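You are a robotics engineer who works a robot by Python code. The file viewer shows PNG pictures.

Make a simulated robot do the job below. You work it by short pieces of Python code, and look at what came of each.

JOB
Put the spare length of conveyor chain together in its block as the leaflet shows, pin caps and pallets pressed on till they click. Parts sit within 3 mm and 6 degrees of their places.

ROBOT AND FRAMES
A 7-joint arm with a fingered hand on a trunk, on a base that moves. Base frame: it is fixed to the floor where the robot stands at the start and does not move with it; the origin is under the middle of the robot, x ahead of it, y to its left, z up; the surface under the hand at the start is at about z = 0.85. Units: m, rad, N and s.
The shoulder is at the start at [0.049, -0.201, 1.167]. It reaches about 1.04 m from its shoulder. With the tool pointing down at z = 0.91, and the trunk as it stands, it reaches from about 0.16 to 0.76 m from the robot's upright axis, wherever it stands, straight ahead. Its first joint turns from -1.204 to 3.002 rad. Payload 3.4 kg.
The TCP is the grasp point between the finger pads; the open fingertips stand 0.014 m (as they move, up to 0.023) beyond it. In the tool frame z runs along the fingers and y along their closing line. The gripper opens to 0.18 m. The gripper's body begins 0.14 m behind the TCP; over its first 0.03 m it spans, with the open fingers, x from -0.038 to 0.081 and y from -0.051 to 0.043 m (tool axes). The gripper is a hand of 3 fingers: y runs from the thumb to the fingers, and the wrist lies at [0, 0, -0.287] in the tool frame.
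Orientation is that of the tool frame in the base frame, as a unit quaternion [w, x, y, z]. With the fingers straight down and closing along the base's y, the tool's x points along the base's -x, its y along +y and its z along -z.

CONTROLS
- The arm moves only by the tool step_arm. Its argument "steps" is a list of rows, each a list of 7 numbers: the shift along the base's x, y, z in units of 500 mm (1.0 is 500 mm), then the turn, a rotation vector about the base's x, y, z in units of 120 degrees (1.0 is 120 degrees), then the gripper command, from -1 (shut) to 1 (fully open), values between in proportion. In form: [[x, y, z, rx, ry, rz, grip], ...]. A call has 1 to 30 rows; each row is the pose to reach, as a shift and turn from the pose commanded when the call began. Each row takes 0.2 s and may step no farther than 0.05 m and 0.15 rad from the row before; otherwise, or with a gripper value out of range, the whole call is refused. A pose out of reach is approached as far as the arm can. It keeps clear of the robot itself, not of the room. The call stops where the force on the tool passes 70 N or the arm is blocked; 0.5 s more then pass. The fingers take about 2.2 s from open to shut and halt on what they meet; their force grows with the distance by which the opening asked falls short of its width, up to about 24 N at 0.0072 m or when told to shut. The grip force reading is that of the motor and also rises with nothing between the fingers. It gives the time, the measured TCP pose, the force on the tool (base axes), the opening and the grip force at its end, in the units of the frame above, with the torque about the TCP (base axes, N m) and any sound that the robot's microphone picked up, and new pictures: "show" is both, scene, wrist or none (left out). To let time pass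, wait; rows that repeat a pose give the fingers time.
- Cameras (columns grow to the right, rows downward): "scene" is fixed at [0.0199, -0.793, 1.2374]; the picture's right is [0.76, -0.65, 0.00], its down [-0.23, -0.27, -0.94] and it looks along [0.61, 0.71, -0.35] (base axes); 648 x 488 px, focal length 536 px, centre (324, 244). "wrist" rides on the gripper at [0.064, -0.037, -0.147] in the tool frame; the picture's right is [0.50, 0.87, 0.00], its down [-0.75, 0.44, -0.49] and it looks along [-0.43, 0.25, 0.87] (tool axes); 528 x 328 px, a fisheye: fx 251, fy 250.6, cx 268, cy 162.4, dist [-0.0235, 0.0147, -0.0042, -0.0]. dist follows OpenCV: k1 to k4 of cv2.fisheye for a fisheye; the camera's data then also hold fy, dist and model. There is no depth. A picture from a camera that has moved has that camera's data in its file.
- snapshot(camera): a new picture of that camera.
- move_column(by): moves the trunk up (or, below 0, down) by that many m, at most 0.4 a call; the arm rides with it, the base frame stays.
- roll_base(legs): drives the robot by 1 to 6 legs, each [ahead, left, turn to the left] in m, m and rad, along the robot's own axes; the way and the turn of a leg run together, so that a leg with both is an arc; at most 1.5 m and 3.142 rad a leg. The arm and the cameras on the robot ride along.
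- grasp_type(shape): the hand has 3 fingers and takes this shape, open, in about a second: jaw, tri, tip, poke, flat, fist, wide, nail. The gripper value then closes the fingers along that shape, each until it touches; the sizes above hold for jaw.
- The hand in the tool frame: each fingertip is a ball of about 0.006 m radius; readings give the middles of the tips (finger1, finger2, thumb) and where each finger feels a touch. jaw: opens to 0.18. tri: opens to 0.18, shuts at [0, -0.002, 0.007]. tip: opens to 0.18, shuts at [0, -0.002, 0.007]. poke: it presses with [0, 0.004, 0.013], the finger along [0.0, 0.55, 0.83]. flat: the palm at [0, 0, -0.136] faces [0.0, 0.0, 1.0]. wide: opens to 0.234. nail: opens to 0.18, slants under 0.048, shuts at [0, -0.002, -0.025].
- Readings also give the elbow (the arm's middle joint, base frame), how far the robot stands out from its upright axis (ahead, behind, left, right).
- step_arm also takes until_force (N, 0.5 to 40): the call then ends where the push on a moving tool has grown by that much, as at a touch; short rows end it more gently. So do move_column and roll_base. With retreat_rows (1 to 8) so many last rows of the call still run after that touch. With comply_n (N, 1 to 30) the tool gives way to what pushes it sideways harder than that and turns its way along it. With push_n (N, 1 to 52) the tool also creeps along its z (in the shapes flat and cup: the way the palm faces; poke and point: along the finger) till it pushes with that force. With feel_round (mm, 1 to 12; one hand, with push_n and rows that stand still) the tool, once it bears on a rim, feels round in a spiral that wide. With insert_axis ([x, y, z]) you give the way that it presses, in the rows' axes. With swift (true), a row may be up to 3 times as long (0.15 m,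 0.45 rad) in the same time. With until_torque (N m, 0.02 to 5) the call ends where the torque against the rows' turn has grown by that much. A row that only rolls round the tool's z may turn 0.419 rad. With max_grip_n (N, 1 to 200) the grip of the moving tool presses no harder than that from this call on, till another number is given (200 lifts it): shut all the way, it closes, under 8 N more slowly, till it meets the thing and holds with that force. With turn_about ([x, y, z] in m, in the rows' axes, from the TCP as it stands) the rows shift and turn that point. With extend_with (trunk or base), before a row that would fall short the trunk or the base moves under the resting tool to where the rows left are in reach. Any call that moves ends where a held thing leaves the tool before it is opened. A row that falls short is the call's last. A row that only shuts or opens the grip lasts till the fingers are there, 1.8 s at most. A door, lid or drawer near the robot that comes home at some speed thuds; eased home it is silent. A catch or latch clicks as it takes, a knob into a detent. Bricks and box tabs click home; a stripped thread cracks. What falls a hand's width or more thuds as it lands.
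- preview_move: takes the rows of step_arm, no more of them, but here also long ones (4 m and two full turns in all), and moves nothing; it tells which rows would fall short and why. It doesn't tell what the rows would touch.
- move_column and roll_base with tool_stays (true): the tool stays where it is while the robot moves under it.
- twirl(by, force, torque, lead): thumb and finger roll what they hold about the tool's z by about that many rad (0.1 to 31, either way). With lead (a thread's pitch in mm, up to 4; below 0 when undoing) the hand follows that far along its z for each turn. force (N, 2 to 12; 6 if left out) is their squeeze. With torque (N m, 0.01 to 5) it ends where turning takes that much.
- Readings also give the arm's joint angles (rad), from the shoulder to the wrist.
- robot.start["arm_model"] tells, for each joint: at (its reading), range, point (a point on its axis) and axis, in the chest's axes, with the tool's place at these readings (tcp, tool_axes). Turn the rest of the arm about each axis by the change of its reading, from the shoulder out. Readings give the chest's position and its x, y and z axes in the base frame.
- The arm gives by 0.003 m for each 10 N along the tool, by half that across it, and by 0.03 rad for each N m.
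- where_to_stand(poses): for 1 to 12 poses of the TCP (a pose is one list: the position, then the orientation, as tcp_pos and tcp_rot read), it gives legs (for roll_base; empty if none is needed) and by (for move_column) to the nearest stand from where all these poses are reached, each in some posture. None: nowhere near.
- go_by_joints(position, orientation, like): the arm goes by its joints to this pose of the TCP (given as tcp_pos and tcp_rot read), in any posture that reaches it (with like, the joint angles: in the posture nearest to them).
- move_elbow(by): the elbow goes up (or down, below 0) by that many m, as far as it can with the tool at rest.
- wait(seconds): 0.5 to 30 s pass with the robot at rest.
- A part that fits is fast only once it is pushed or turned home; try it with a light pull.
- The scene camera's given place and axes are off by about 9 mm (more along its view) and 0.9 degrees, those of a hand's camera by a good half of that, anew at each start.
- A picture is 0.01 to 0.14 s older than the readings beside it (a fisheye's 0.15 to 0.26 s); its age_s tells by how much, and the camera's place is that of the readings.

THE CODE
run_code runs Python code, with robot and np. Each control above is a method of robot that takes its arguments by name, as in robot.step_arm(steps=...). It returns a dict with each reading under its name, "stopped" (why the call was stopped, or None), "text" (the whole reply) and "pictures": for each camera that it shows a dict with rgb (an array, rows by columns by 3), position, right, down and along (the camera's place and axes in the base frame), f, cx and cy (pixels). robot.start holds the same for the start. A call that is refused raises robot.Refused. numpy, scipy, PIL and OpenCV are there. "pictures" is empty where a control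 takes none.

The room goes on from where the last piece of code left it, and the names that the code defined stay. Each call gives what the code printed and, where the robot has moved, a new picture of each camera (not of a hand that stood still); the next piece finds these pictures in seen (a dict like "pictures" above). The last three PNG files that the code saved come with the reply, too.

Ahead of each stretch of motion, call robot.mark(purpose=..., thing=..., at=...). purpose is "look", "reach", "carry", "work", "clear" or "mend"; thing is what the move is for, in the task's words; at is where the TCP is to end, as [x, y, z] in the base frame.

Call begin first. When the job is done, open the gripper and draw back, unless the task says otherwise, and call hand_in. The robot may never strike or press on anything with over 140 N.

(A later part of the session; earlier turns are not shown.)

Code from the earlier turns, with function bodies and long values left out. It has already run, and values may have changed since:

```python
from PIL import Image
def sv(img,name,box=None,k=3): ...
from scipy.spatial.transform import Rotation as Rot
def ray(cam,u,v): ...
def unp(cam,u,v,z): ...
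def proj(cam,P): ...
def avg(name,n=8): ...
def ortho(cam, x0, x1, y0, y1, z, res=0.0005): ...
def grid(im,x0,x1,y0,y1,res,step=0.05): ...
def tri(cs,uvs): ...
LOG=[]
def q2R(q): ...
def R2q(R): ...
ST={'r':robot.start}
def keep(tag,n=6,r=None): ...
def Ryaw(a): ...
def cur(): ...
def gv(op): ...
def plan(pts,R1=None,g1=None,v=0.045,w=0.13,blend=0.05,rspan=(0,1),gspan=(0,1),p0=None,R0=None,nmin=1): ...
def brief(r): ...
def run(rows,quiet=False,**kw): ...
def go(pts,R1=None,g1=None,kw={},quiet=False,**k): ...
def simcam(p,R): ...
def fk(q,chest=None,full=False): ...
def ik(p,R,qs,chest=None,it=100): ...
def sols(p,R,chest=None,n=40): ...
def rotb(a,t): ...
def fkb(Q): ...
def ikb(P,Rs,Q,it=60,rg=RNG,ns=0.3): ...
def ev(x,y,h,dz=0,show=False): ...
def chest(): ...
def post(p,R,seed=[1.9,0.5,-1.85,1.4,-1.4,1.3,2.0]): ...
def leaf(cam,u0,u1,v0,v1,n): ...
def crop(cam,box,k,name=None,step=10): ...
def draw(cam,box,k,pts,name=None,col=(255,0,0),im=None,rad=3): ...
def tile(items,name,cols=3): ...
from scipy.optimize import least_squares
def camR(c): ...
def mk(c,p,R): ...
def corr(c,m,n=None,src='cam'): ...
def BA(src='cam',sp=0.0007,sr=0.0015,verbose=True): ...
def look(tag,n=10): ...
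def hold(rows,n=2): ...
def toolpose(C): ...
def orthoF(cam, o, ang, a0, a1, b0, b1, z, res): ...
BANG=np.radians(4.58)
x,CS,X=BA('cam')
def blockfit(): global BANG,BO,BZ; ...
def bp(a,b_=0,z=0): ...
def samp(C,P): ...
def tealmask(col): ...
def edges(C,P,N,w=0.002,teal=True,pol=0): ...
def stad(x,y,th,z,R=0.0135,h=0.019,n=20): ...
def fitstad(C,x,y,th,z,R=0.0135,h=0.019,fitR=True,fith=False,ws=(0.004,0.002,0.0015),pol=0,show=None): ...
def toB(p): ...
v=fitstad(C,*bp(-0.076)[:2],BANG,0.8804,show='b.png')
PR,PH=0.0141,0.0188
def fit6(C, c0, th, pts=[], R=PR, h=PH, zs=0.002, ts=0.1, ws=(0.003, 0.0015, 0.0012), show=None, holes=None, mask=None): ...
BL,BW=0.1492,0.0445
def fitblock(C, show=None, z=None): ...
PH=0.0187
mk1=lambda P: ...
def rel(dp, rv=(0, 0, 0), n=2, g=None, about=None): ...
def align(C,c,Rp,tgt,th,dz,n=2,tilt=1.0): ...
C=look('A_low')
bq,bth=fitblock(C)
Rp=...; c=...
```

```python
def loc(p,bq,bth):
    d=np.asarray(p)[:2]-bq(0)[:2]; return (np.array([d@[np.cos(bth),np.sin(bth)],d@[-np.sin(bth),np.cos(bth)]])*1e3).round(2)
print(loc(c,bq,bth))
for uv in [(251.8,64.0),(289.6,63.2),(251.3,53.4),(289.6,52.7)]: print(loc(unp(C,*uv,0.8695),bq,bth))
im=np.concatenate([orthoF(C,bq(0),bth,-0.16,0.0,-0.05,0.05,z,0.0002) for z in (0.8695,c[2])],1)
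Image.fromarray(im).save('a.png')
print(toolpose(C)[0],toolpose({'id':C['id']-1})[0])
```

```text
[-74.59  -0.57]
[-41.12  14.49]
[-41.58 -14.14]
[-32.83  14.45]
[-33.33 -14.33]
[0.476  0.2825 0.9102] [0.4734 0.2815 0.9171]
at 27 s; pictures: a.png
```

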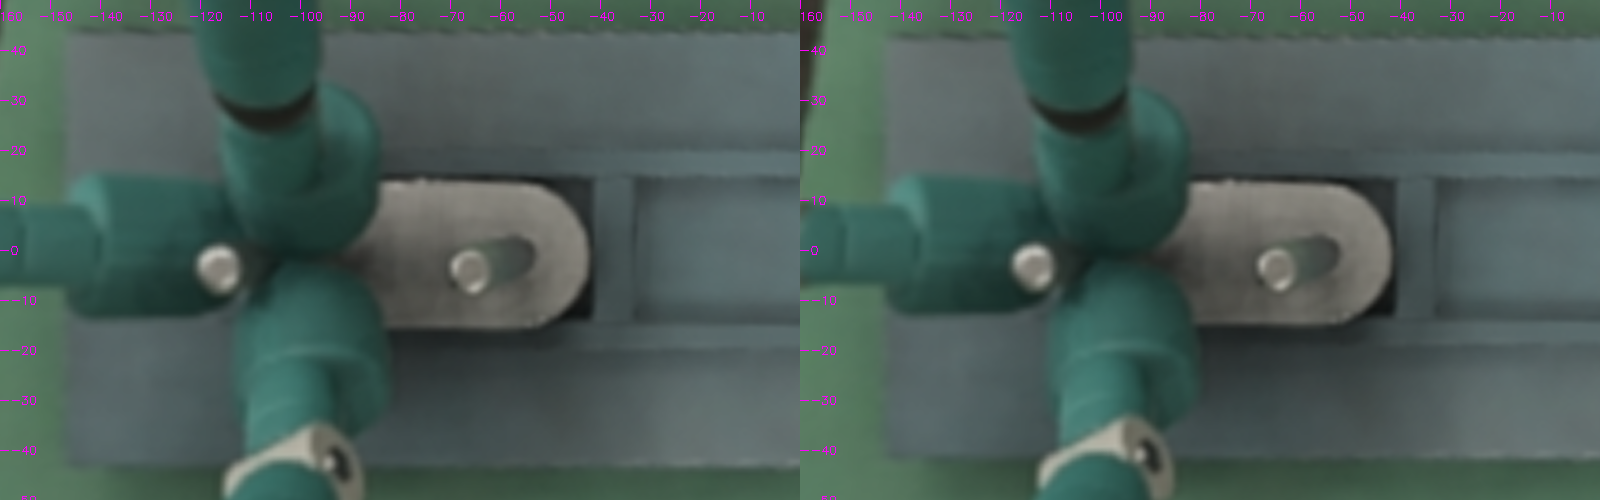

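```python
def bvec(a,b_,z=0): return np.array([a*np.cos(BANG)-b_*np.sin(BANG),a*np.sin(BANG)+b_*np.cos(BANG),z])
def steps(pts,g=None):
    g=ST['g'] if g is None else g
    return [[float(x) for x in np.r_[np.array(p[:3])/0.5,(np.array(p[3:6]) if len(p)>3 else np.zeros(3))/(2*np.pi/3),g]] for p in pts]
d=bvec(-0.0003,0.0007)
r=run(steps([np.r_[d+[0,0,-z],0,0,0.004] for z in (0.001,0.003,0.005,0.007,0.009)]),until_force=2.5)
C=look('A_down'); crop(C,(200,20,350,170),7,'a.png');print(toolpose(C)[0])
```

```text
{'time': 28.7, 'stopped': "stopped in row 5: the force on the tool changed by as much as was asked; the commanded pose now lies on the row's line, as far along as the tool got", 'tcp_pos': [0.4738, 0.2821, 0.905], 'tcp_rot': [0.01, 0.97, -0.242, 0.021], 'ft_force': [-1.0, 0.4, 0.2], 'ft_torque': [0.0, 0.01, -0.03], 'opening': 0.003, 'finger_force': 16.0}
   fingertips: [[0.0076, 0.0041, 0.0073], [-0.0063, 0.0046, 0.0077], [-0.0001, -0.0054, 0.0068]]
   touch: [[0.0041, 0.0028, 0.0065], [-0.0027, 0.0035, 0.0075], [0.0004, -0.0023, 0.0075]]
   joint angles: [1.887, 0.096, -1.721, 1.723, -1.412, 1.445, 0.515]
   joints allow a turn about the tool's z of: [3.316, -3.491]
   stopped in row 5: the force on the tool changed by as much as was asked; the commanded pose now lies on the row's line, as far along as the tool got
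[0.4756 0.2837 0.9055]
at 29 s; pictures: scene, wrist, a.png
```

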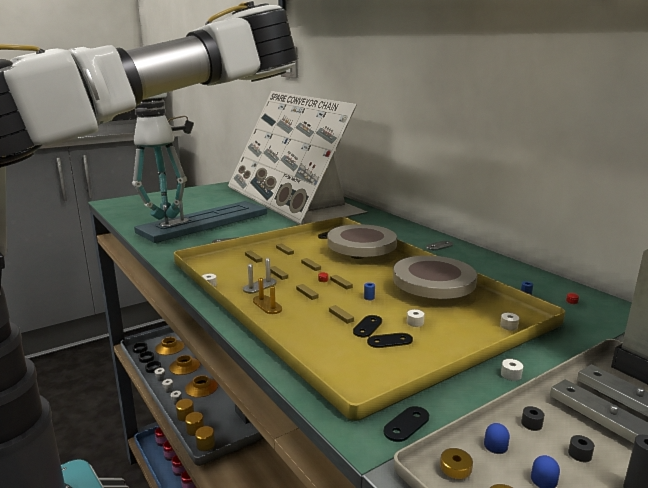

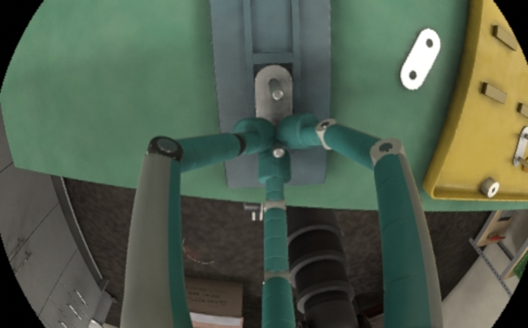

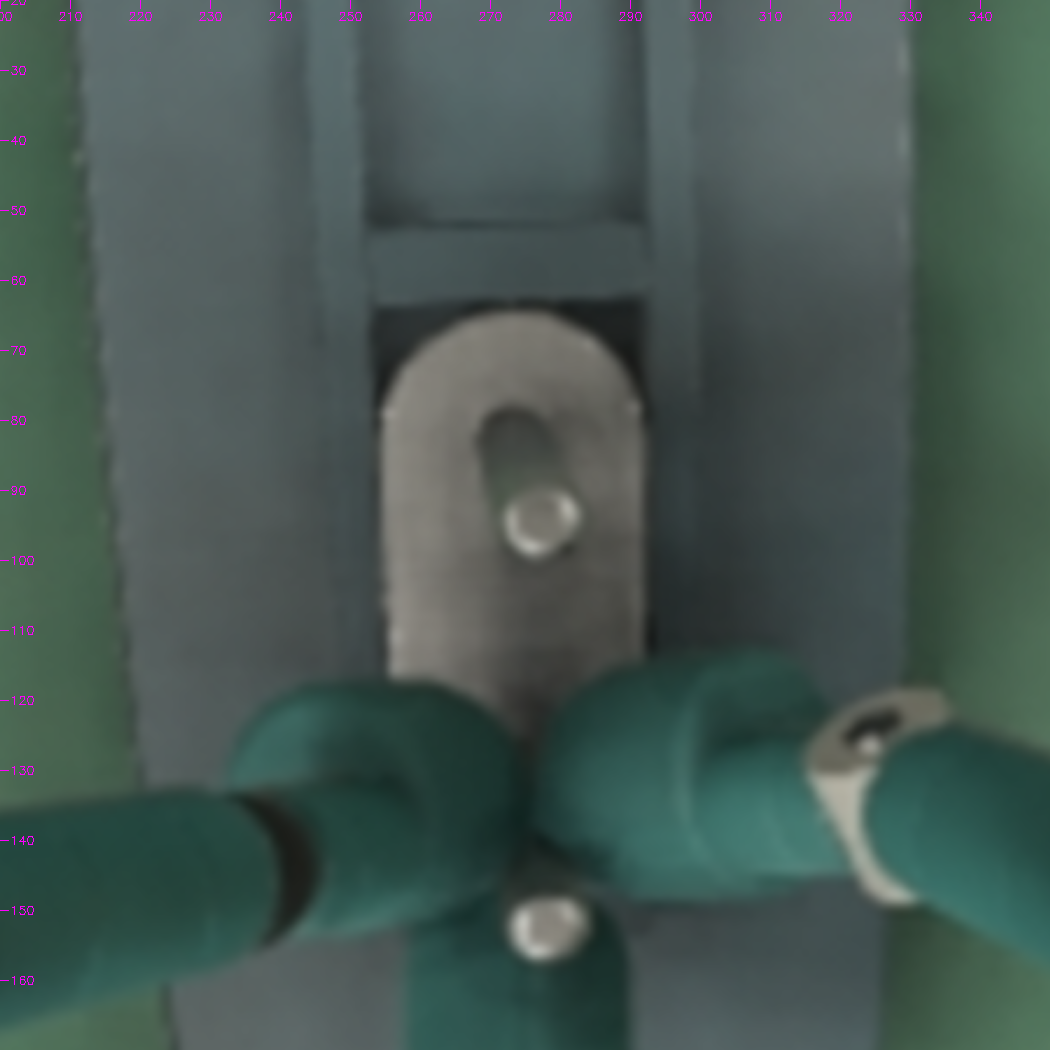

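```python
def tolist(p): return [float(x) for x in p]
GC=np.array([0.0003,0.0015,0])
def release(op,thing,quiet=True):
    p0,_=cur(); robot.mark(purpose='clear',thing=thing,at=tolist(p0))
    return run([[0,0,0,0,0,0,gv(op)]],quiet)
release(0.022,'grey pin link')
dG=X['Gt1']-X['Gt2'];psi=np.pi+np.arctan2(dG[1],dG[0]);Rg=Ryaw(psi)
tg=X['Gt2']-Rg@GC;tg[2]=0.916
robot.mark(purpose='reach',thing='brass pin link',at=tolist([tg[0],tg[1],0.887]))
p0,_=cur()
rows=plan([p0+[0,0,0.06],tg+[0,0,0.04],tg],Rg,rspan=(0.08,0.92),blend=0.03)
print(len(rows),robot.preview_move(steps=rows)['text'])
r=run(hold(rows))
C=look('G_pre')
p,R=toolpose(C)
im=draw(C,(200,40,350,190),7,[X['Gt1'],X['Gt2']]);draw(C,(200,40,350,190),7,[p+R@(GC+[0,0,p[2]-0.8924])],'a.png',im=im,col=(0,0,255));
```

```text
20 every row is in reach
fingertips at the last pose, as now bent (base frame): [[0.447, -0.16, 0.907], [0.444, -0.191, 0.908], [0.42, -0.174, 0.908]]
{'time': 35.7, 'stopped': None, 'tcp_pos': [0.4379, -0.176, 0.9142], 'tcp_rot': [0.002, 0.742, 0.671, 0.002], 'ft_force': [-0.2, 0.0, 0.1], 'ft_torque': [0.03, 0.01, -0.01], 'opening': 0.0225, 'finger_force': 0.2}
   mean force: [0.12, 0.06, 0.03]
   fingertips: [[0.0163, 0.0088, 0.0084], [-0.0153, 0.0091, 0.0079], [-0.0001, -0.0168, 0.0071]]
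   joint angles: [1.714, 1.468, -1.522, 2.201, -1.517, 1.644, -2.311]
   joints allow a turn about the tool's z of: [5.236, -0.524]
at 36 s; pictures: scene, wrist, a.png
```

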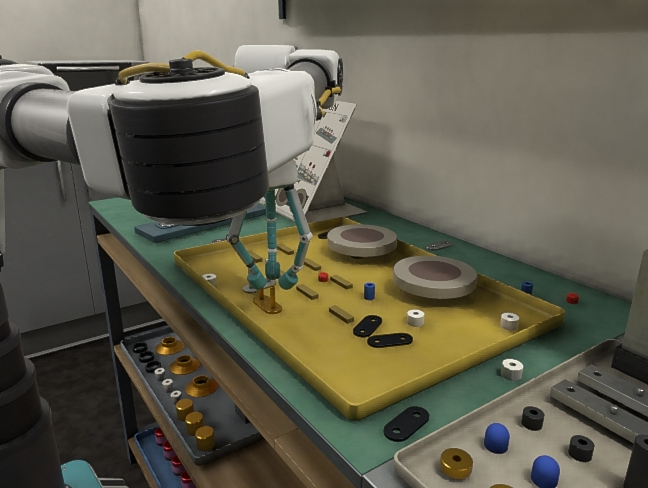

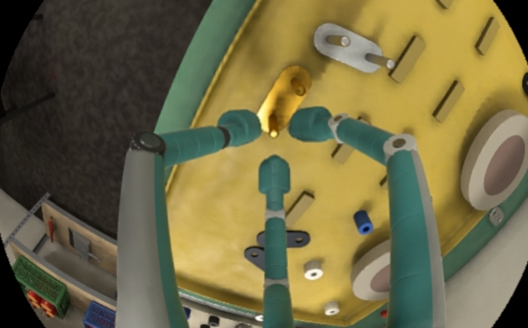

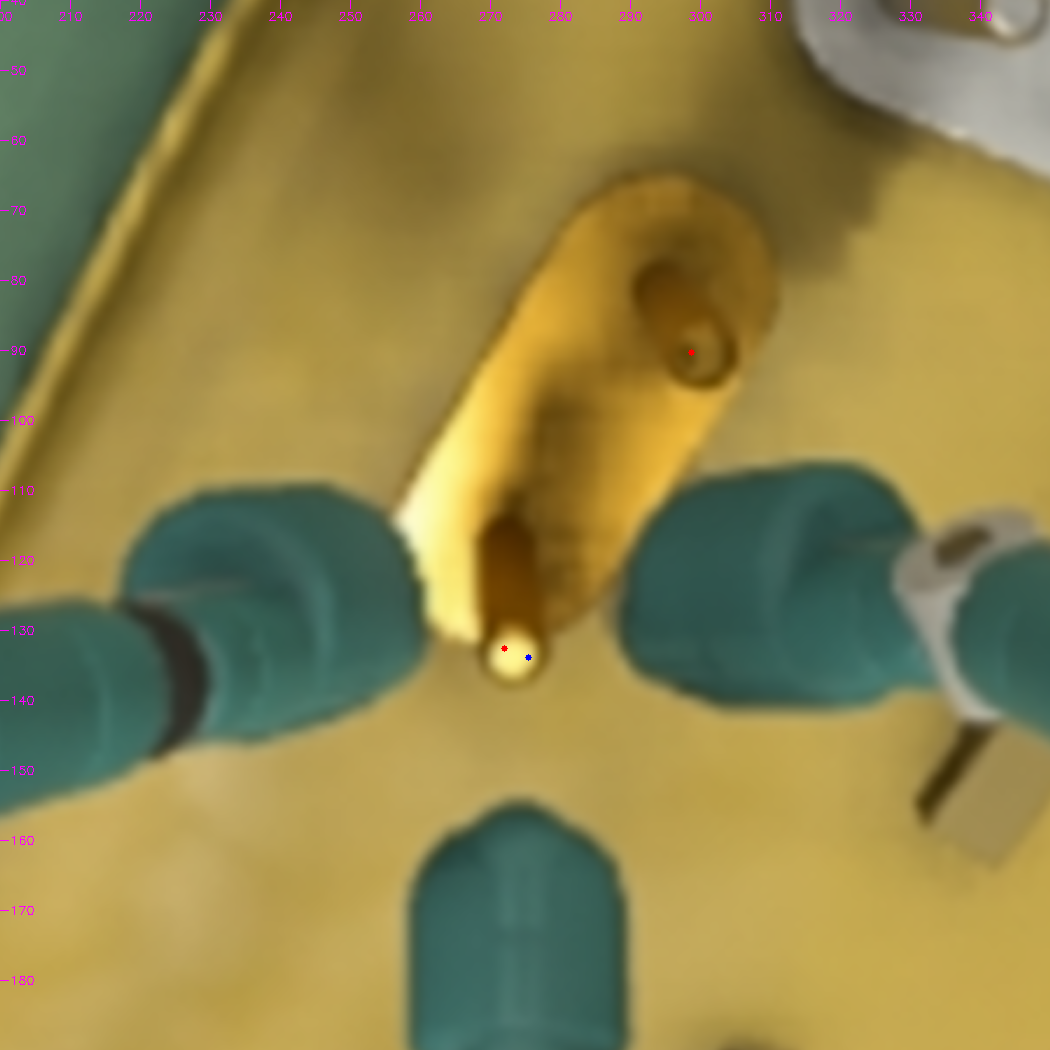

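```python
WG=LOG[-1]
cG,RG=fit6(C,np.r_[(X['Gt1']+X['Gt2'])[:2]/2,0.8563],np.arctan2(dG[1],dG[0]),[((-PH,0,0.0365),(273.2,133.6)),((PH,0,0.0365),(300,90.2))],h=PH,zs=0.001,mask=mk1)
def descend(C,P,z,gc=GC,uf=4,g=None,R1=None,v=0.012):
    p,R=toolpose(C);d=P-(p+R@(gc+[0,0,p[2]-P[2]]));d[2]=0;print('lateral mm',(d*1e3).round(2))
    p0,_=cur();dz=z-(p0[2]+p[2])/2
    return go([p0+d+[0,0,dz*0.35],p0+d+[0,0,dz]],R1,g,v=v,kw=dict(until_force=uf),quiet=True)
r=descend(C,unp(C,273.2,133.6,0.8928),0.8875,gc=GC*0.7);brief(r)
if not r['stopped']:
    r=run([[0,0,0,0,0,0,-1]],max_grip_n=16)
    z0=r['tcp_pos'][2]
    Rb=Ryaw(np.pi+BANG-0.005);tg=bp(-0.0187,0,z0+0.0143+0.010)-Rb@GC
    robot.mark(purpose='carry',thing='brass pin link to the middle pocket',at=tolist(tg-[0,0,0.01]))
    p0,_=cur()
    rows=plan([p0+[0,0,0.075],tg+[0,0,0.05],tg],Rb,rspan=(0.1,0.85),blend=0.035,v=0.04)
    r=run(hold(rows))
    C=look('G_hover'); crop(C,(170,0,380,190),6,'a.png');
```

```text
pose [ 0.4416 -0.1571  0.8545] tilt [-0.3  -0.48] yaw 84.38 n 45 med 0.17 pts [ 0.3 -1.2 -0.1  0.5]
lateral mm [-1.23 -0.34  0.  ]
{'time': 37.4, 'stopped': None, 'tcp_pos': [0.4358, -0.1753, 0.89], 'tcp_rot': [0.002, 0.742, 0.671, 0.002], 'ft_force': [0.6, -0.1, 0.5], 'ft_torque': [0.01, 0.01, 0.03], 'opening': 0.0225, 'finger_force': 0.1}
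   fingertips: [[0.0163, 0.0088, 0.0084], [-0.0153, 0.0091, 0.0079], [-0.0001, -0.0168, 0.0071]]
   joint angles: [1.667, 1.477, -1.546, 2.208, -1.562, 1.59, -2.311]
   joints allow a turn about the tool's z of: [5.236, -0.524]
{'time': 39.2, 'stopped': None, 'tcp_pos': [0.436, -0.175, 0.8879], 'tcp_rot': [0.002, 0.742, 0.671, 0.002], 'ft_force': [-0.8, -0.7, 0.8], 'ft_torque': [0.01, 0.02, 0.0], 'opening': 0.0071, 'finger_force': 13.3}
   mean force: [0.08, -0.03, 0.11]
   fingertips: [[0.0066, 0.0044, 0.0059], [-0.0071, 0.0052, 0.0077], [-0.0004, -0.0059, 0.0061]]
   touch: [[0.0039, 0.0033, 0.0061], [-0.0043, 0.0027, 0.0069], [0.0001, -0.0027, 0.0061]]
   joint angles: [1.665, 1.475, -1.546, 2.21, -1.564, 1.588, -2.311]
   joints allow a turn about the tool's z of: [5.236, -0.524]
{'time': 43.1, 'stopped': None, 'tcp_pos': [0.5502, 0.2873, 0.914], 'tcp_rot': [-0.001, 0.999, 0.04, 0.0], 'ft_force': [-0.3, -0.2, -1.3], 'ft_torque': [-0.03, 0.02, -0.01], 'opening': 0.0061, 'finger_force': 15.8}
   mean force: [0.11, -0.02, -1.24]
   fingertips: [[0.0062, 0.0052, 0.0066], [-0.0065, 0.0049, 0.0071], [0.0001, -0.0036, 0.0053]]
   touch: [[0.0037, 0.0044, 0.0068], [-0.0027, 0.0052, 0.0072], [0.0007, -0.0009, 0.0061]]
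   joint angles: [1.763, 0.119, -1.609, 1.491, -1.475, 1.552, -0.283]
   joints allow a turn about the tool's z of: [3.316, -2.618]
at 43 s; pictures: scene, wrist, a.png
```

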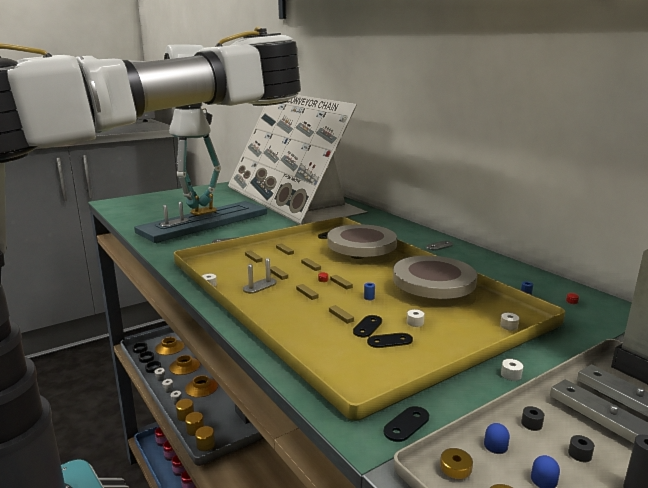

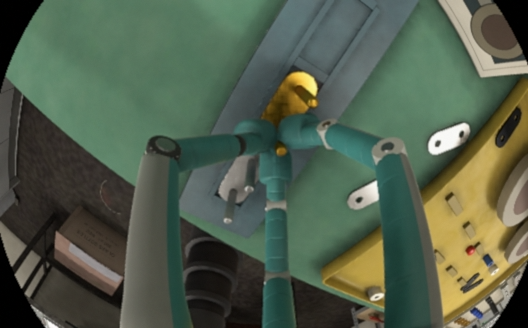

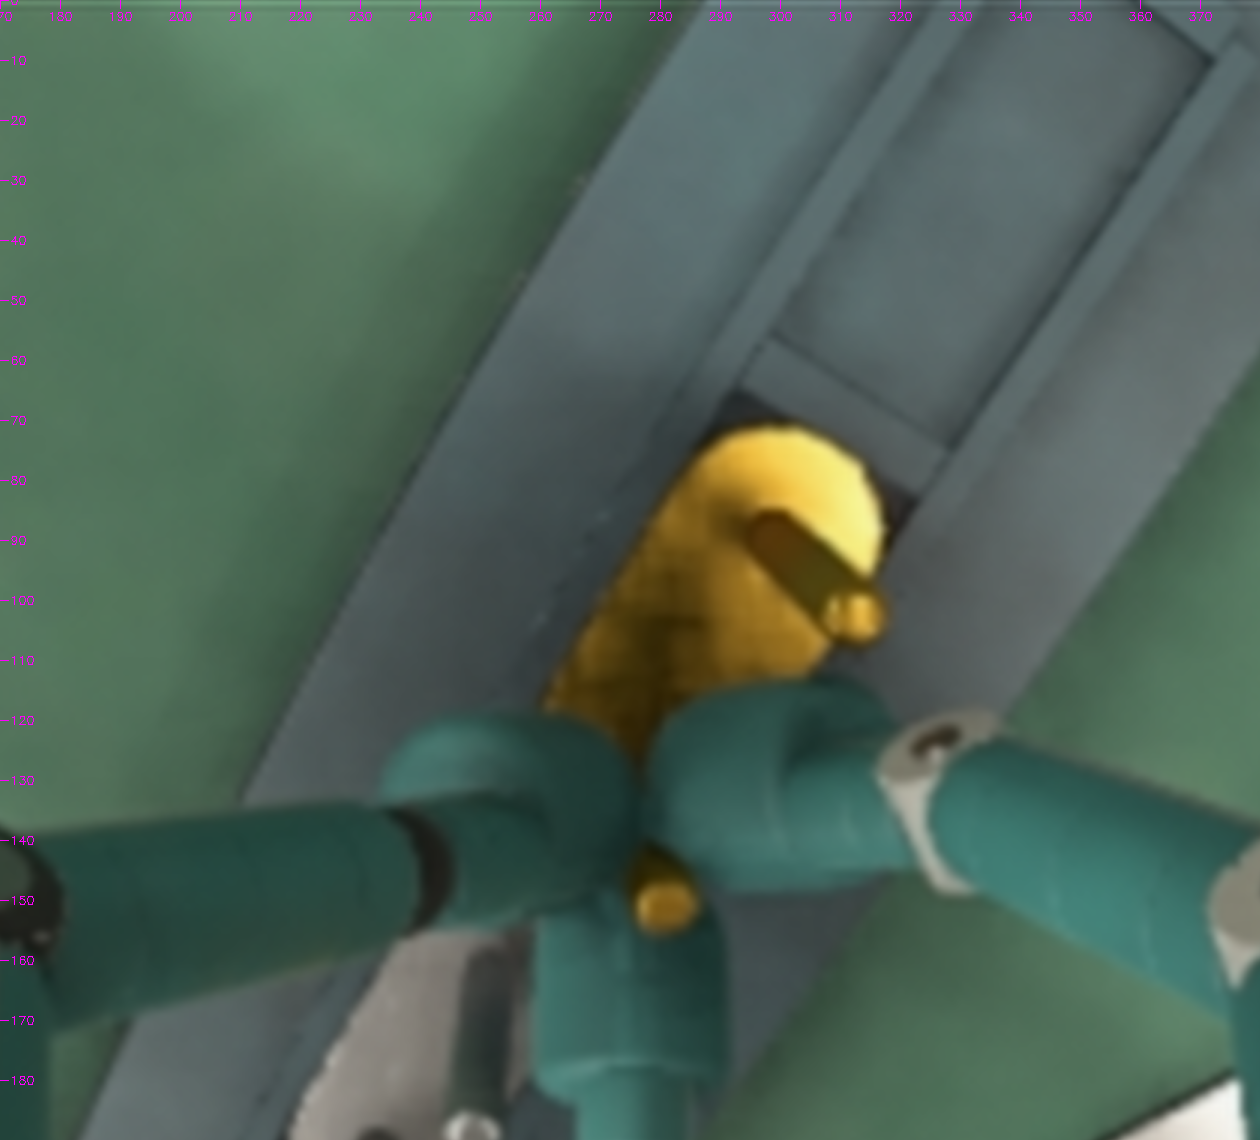

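```python
WG2=LOG[-1]
bq,bth=fitblock(C)
for uv in [(292.6,64.4),(322.8,83.2),(298.4,55.8),(328.3,74.7),(372,10)]: print(loc(unp(C,*uv,0.8695),bq,bth))
p,R=toolpose(C);zp=0.8563+(p[2]+C['tcp'][2])/2-0.8879
gp=[((-PH,0,0.0365),(281,150.6)),((PH,0,0.0365),(312.4,102.6))]
c,Rp=fit6(C,np.r_[bq(0)[:2],zp],bth,gp,h=PH,mask=mk1,zs=0.001,show='a.png',ws=(0.004,0.002,0.0012))
print(zp,loc(c,bq,bth),np.degrees(bth))
v=fitstad(C,*bq(-0.0755)[:2],bth,0.8705,R=PR,h=PH,fitR=False,ws=(0.002,0.001));print(loc(v,bq,bth))
```

```text
block da 0.33 db -0.22 mm, -0.53 deg, halfwidth 43.91; n [71, 85, 0, 5]
[33.49 14.17]
[ 33.58 -14.34]
[41.73 13.98]
[ 41.9  -14.19]
[108.58 -14.37]
pose [0.5696 0.2889 0.8817] tilt [5.73 3.72] yaw 3.62 n 42 med 0.15 pts [-0.1  0.1  0.1 -0. ]
0.8828163708173938 [1.33 1.64] 3.9609513238246974
stadium [0.4926 0.2821] deg 3.28 R 14.10 h 18.70 n 44 med 0.16 mm
[-75.96   0.2 ]
at 43 s; pictures: a.png
```

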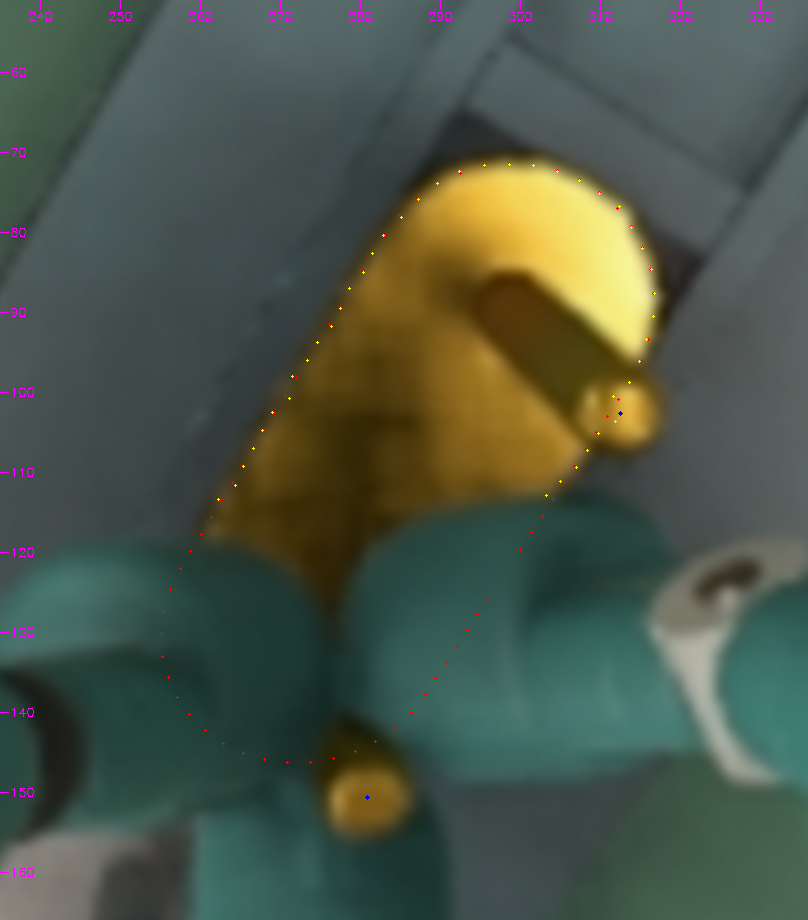

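```python
r=run(hold(align(C,c,Rp,bq(0.0),bth,-0.0055,tilt=0.9,n=3)),until_force=3)
C=look('G_low')
bq,bth=fitblock(C)
c,Rp=fit6(C,np.r_[bq(0)[:2],c[2]-0.0055],bth,gp,h=PH,mask=mk1,zs=0.001,show='a.png')
print(loc(c,bq,bth),np.degrees(bth))
im=np.concatenate([orthoF(C,bq(0),bth,-0.08,0.08,-0.05,0.05,z,0.0002) for z in (0.8695,c[2])],1)
Image.fromarray(im).save('b.png')
```

```text
shift mm [-1.21 -1.73 -5.5 ] turn deg [-5.15 -3.36  0.34]
{'time': 44.7, 'stopped': None, 'tcp_pos': [0.5478, 0.2888, 0.9063], 'tcp_rot': [0.046, 0.998, 0.042, 0.027], 'ft_force': [0.1, -0.4, 0.0], 'ft_torque': [0.02, 0.01, 0.0], 'opening': 0.0058, 'finger_force': 16.2}
   mean force: [-0.28, -0.01, -0.97]
   fingertips: [[0.0062, 0.0052, 0.0066], [-0.0064, 0.0063, 0.0075], [0.0003, -0.0046, 0.0065]]
   touch: [[0.0042, 0.0045, 0.0056], [-0.003, 0.0042, 0.0074], [0.0009, -0.0006, 0.0063]]
   joint angles: [1.792, 0.051, -1.651, 1.48, -1.513, 1.59, -0.236]
   joints allow a turn about the tool's z of: [3.665, -2.618]
block da -0.25 db -1.89 mm, -0.37 deg, halfwidth 43.98; n [53, 83, 0, 22]
pose [0.5683 0.2858 0.876 ] tilt [0.2  0.63] yaw 3.44 n 42 med 0.12 pts [-0.6  0.   0.2  0. ]
[0.38 0.27] 4.122118045930834
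at 45 s; pictures: scene, wrist, a.png, b.png
```

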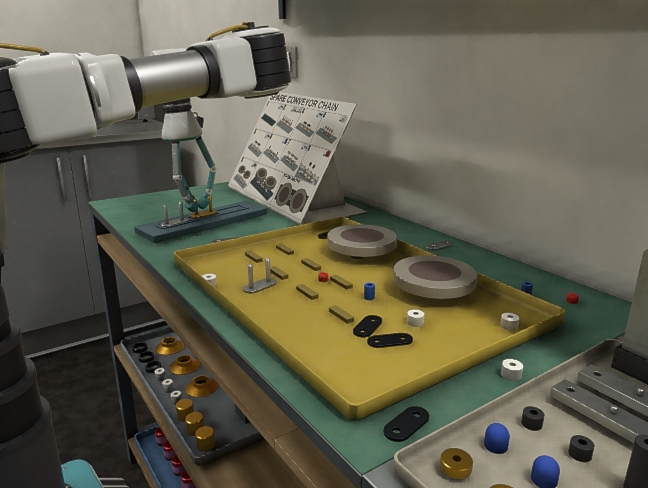

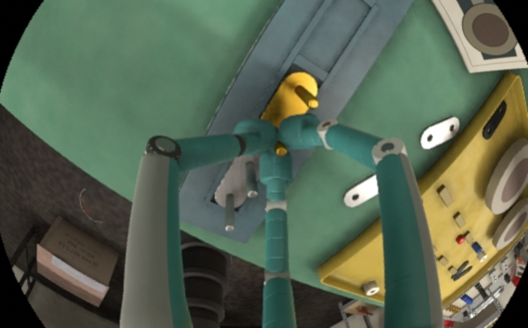

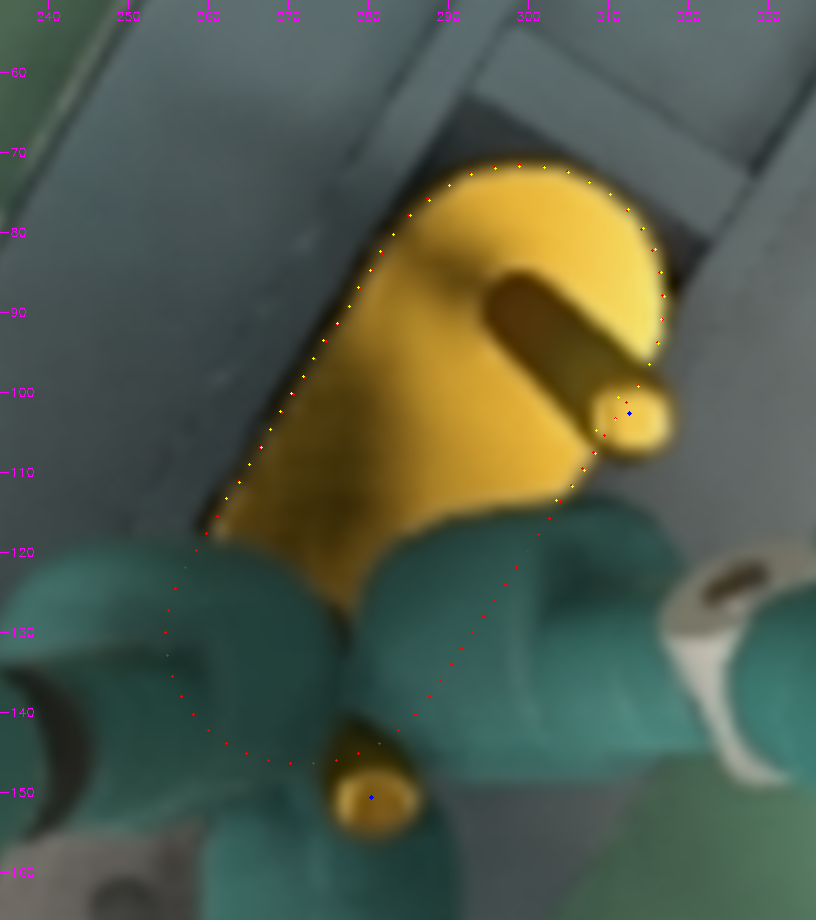

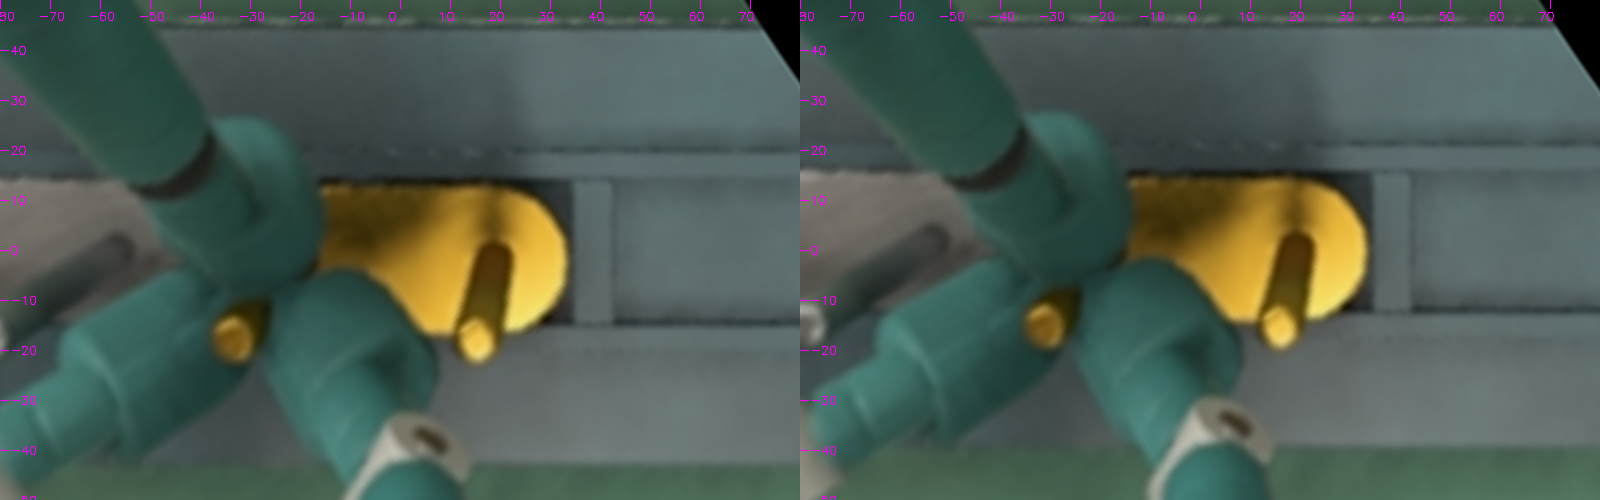

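```python
d=bvec(0.0003,-0.0006)
r=run(steps([np.r_[d+[0,0,-z],0,0,0.009] for z in (0.001,0.003,0.005,0.007,0.009)]),until_force=2.5)
C=look('G_down'); crop(C,(200,20,350,170),7,'a.png');print(toolpose(C)[0])
```

```text
{'time': 46.1, 'stopped': "stopped in row 4: the force on the tool changed by as much as was asked; the commanded pose now lies on the row's line, as far along as the tool got", 'tcp_pos': [0.5465, 0.2882, 0.9032], 'tcp_rot': [0.046, 0.997, 0.047, 0.027], 'ft_force': [-0.2, -0.6, -1.1], 'ft_torque': [0.0, 0.0, 0.01], 'opening': 0.006, 'finger_force': 15.7}
   fingertips: [[0.006, 0.0064, 0.0071], [-0.0053, 0.0054, 0.0062], [0.0004, -0.0063, 0.0059]]
   touch: [[0.0044, 0.0044, 0.0057], [-0.0037, 0.0039, 0.0076], [0.0006, -0.0024, 0.0068]]
   joint angles: [1.789, 0.052, -1.653, 1.484, -1.515, 1.587, -0.244]
   joints allow a turn about the tool's z of: [3.665, -2.618]
   stopped in row 4: the force on the tool changed by as much as was asked; the commanded pose now lies on the row's line, as far along as the tool got
[0.5476 0.2868 0.9043]
at 46 s; pictures: scene, wrist, a.png
```

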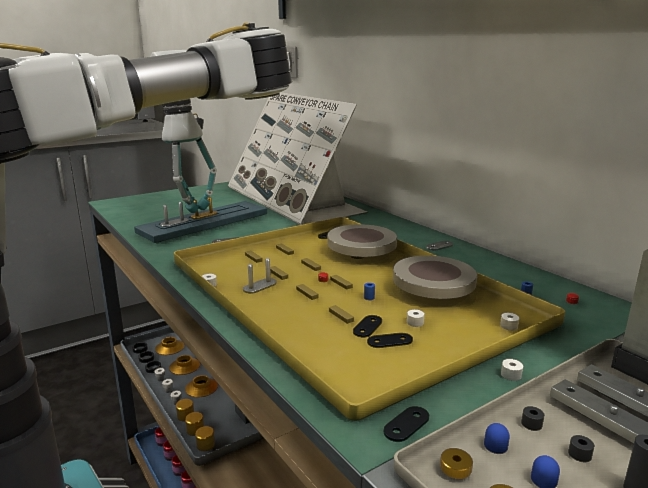

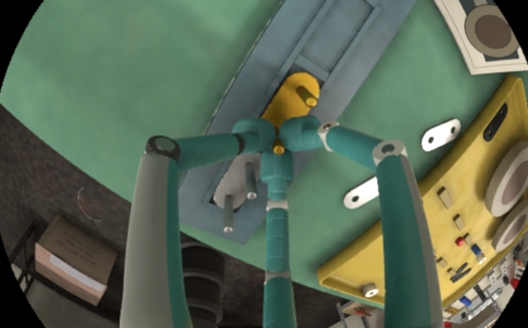

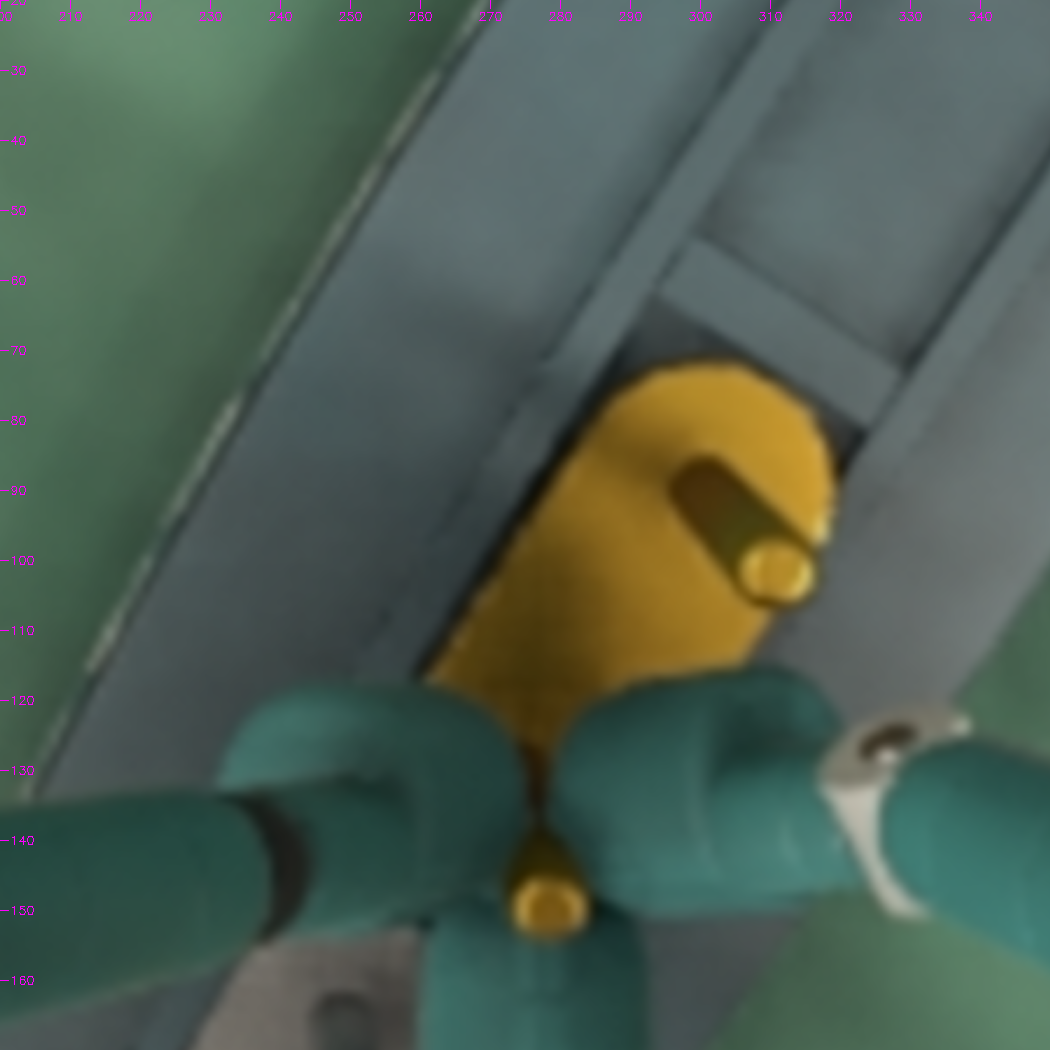

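```python
bq,bth=fitblock(C)
gp=[((-PH,0,0.0365),(278.4,149.5)),((PH,0,0.0365),(310.9,101.5))]
c,Rp=fit6(C,np.r_[bq(0)[:2],0.8725],bth,gp,h=PH,mask=mk1,zs=0.001,show='a.png')
print(loc(c,bq,bth),np.degrees(bth))
for uv in [(293.3,62),(324.2,81.3),(299.4,53.3),(329.5,72.7)]: print(loc(unp(C,*uv,0.8695),bq,bth))
im=np.concatenate([orthoF(C,bq(0),bth,-0.04,0.05,-0.03,0.03,z,0.0001) for z in (0.8695,c[2])],1)
Image.fromarray(im).save('b.png')
```

```text
block da -0.24 db -1.37 mm, -0.56 deg, halfwidth 44.45; n [54, 84, 0, 34]
pose [0.5676 0.2847 0.8746] tilt [-4.31  0.31] yaw 2.60 n 42 med 0.08 pts [-1.   0.1  0.2 -0.1]
[-0.47 -1.29] 3.93296209076792
[33.58 13.55]
[ 34.07 -15.17]
[41.63 13.27]
[ 42.1  -14.85]
at 46 s; pictures: a.png, b.png
```

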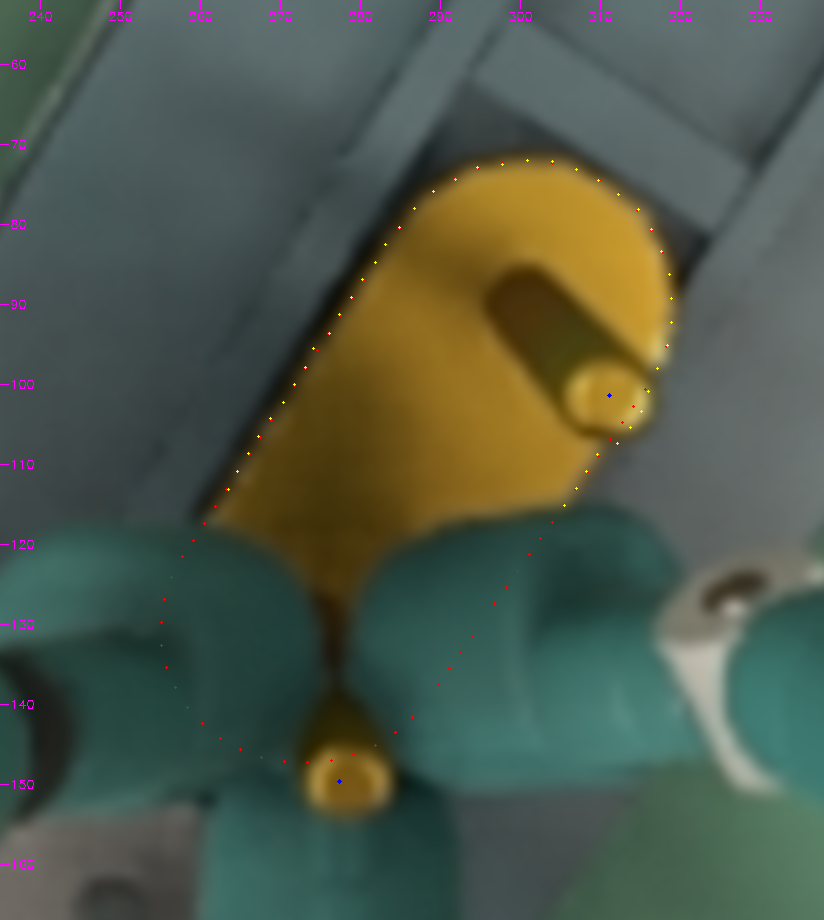

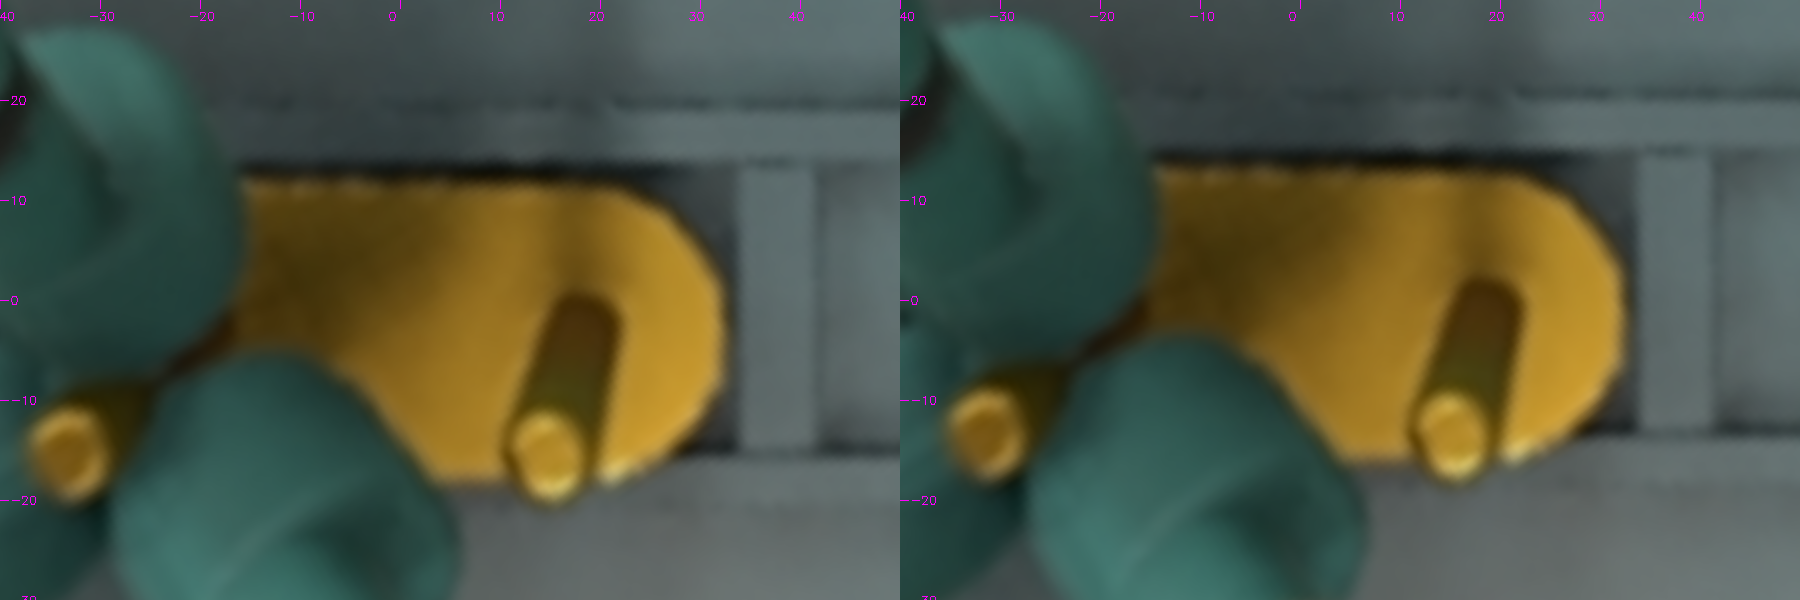

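```python
robot.mark(purpose='mend',thing='brass pin link into the middle pocket',at=[0.5465,0.288,0.901])
p,R=toolpose(C);ab=c-p
ea=bvec(1,0)
rows=[]
for d,roll,yaw in [(bvec(0.0002,0.0008,0.0003),0,0.012),(bvec(0.0003,0.0013,0),0.02,0.022),(bvec(0.0003,0.0013,-0.001),0.045,0.022),(bvec(0.0003,0.0012,-0.0025),0.06,0.022),(bvec(0.0003,0.0012,-0.004),0.06,0.022),(bvec(0.0003,0.0012,-0.0055),0.06,0.022)]:
    rows+=rel(d,ea*roll+[0,0,yaw],1,about=ab)
r=run(rows,until_force=3)
C=look('G_down2'); crop(C,(200,20,350,170),7,'a.png');print(toolpose(C)[0])
```

```text
{'time': 47.8, 'stopped': "stopped in row 6: the force on the tool changed by as much as was asked; the commanded pose now lies on the row's line, as far along as the tool got", 'tcp_pos': [0.5466, 0.2864, 0.9038], 'tcp_rot': [0.017, 0.998, 0.055, 0.028], 'ft_force': [0.3, -0.2, 0.2], 'ft_torque': [-0.01, 0.01, -0.01], 'opening': 0.0066, 'finger_force': 15.7}
   fingertips: [[0.0072, 0.0065, 0.0059], [-0.0053, 0.0054, 0.0062], [0.0004, -0.0063, 0.0059]]
   touch: [[0.0032, 0.0037, 0.0062], [-0.0017, 0.004, 0.0066], [0.0012, -0.0017, 0.0065]]
   joint angles: [1.775, 0.098, -1.634, 1.527, -1.525, 1.545, -0.258]
   joints allow a turn about the tool's z of: [3.316, -2.618]
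   stopped in row 6: the force on the tool changed by as much as was asked; the commanded pose now lies on the row's line, as far along as the tool got
[0.5481 0.287  0.9043]
at 48 s; pictures: scene, wrist, a.png
```

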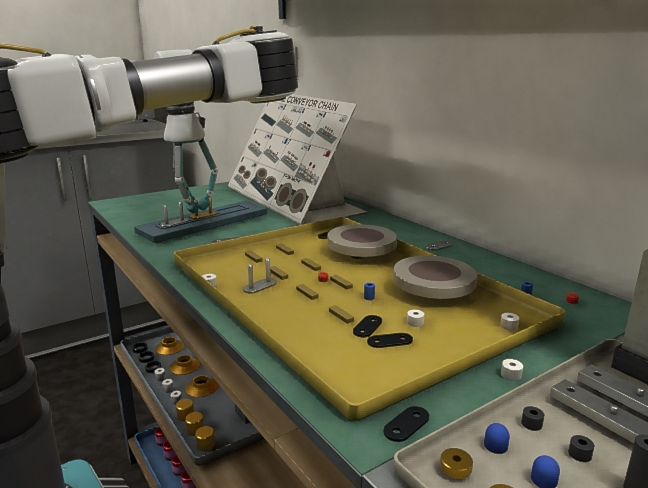

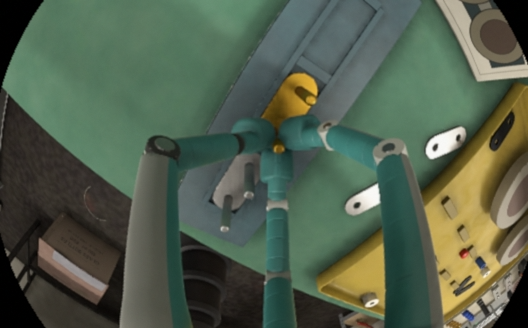

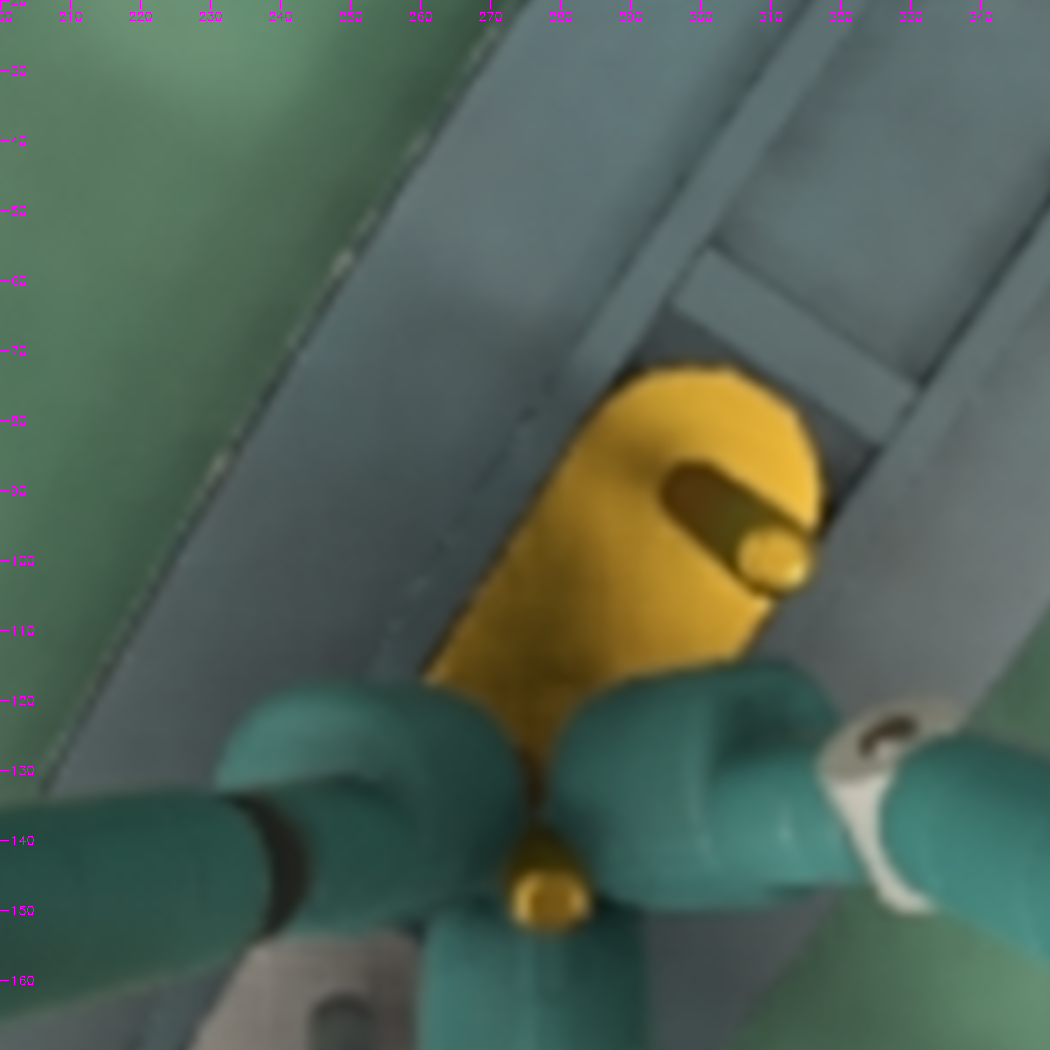

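```python
bq,bth=fitblock(C)
gp=[((-PH,0,0.0365),(278.5,148.7)),((PH,0,0.0365),(310.4,99.6))]
c,Rp=fit6(C,np.r_[bq(0)[:2],0.8725],bth,gp,h=PH,mask=mk1,zs=0.002,show='a.png')
print(loc(c,bq,bth),np.degrees(bth))
for uv in [(295.3,63.7),(326,83.4),(301.2,55),(331.7,74.7)]: print(loc(unp(C,*uv,0.8695),bq,bth))
im=np.concatenate([orthoF(C,bq(0),bth,-0.12,0.05,-0.035,0.03,z,0.0001) for z in (0.8695,)],1)
Image.fromarray(im).save('b.png')
S1=avg('scene',16);crop(S1,(150,185,240,235),16,'c.png',step=5);
```

```text
block da -0.51 db -0.81 mm, -0.54 deg, halfwidth 43.87; n [61, 92, 0, 20]
pose [0.567  0.2867 0.8726] tilt [-0.94  2.86] yaw 4.37 n 41 med 0.14 pts [-0.2 -0.2  0.2  0.1]
[-0.57  0.24] 3.9474213799193776
[34.03 13.98]
[ 34.74 -14.46]
[42.06 13.98]
[ 43.01 -14.22]
at 48 s; pictures: a.png, b.png, c.png
```

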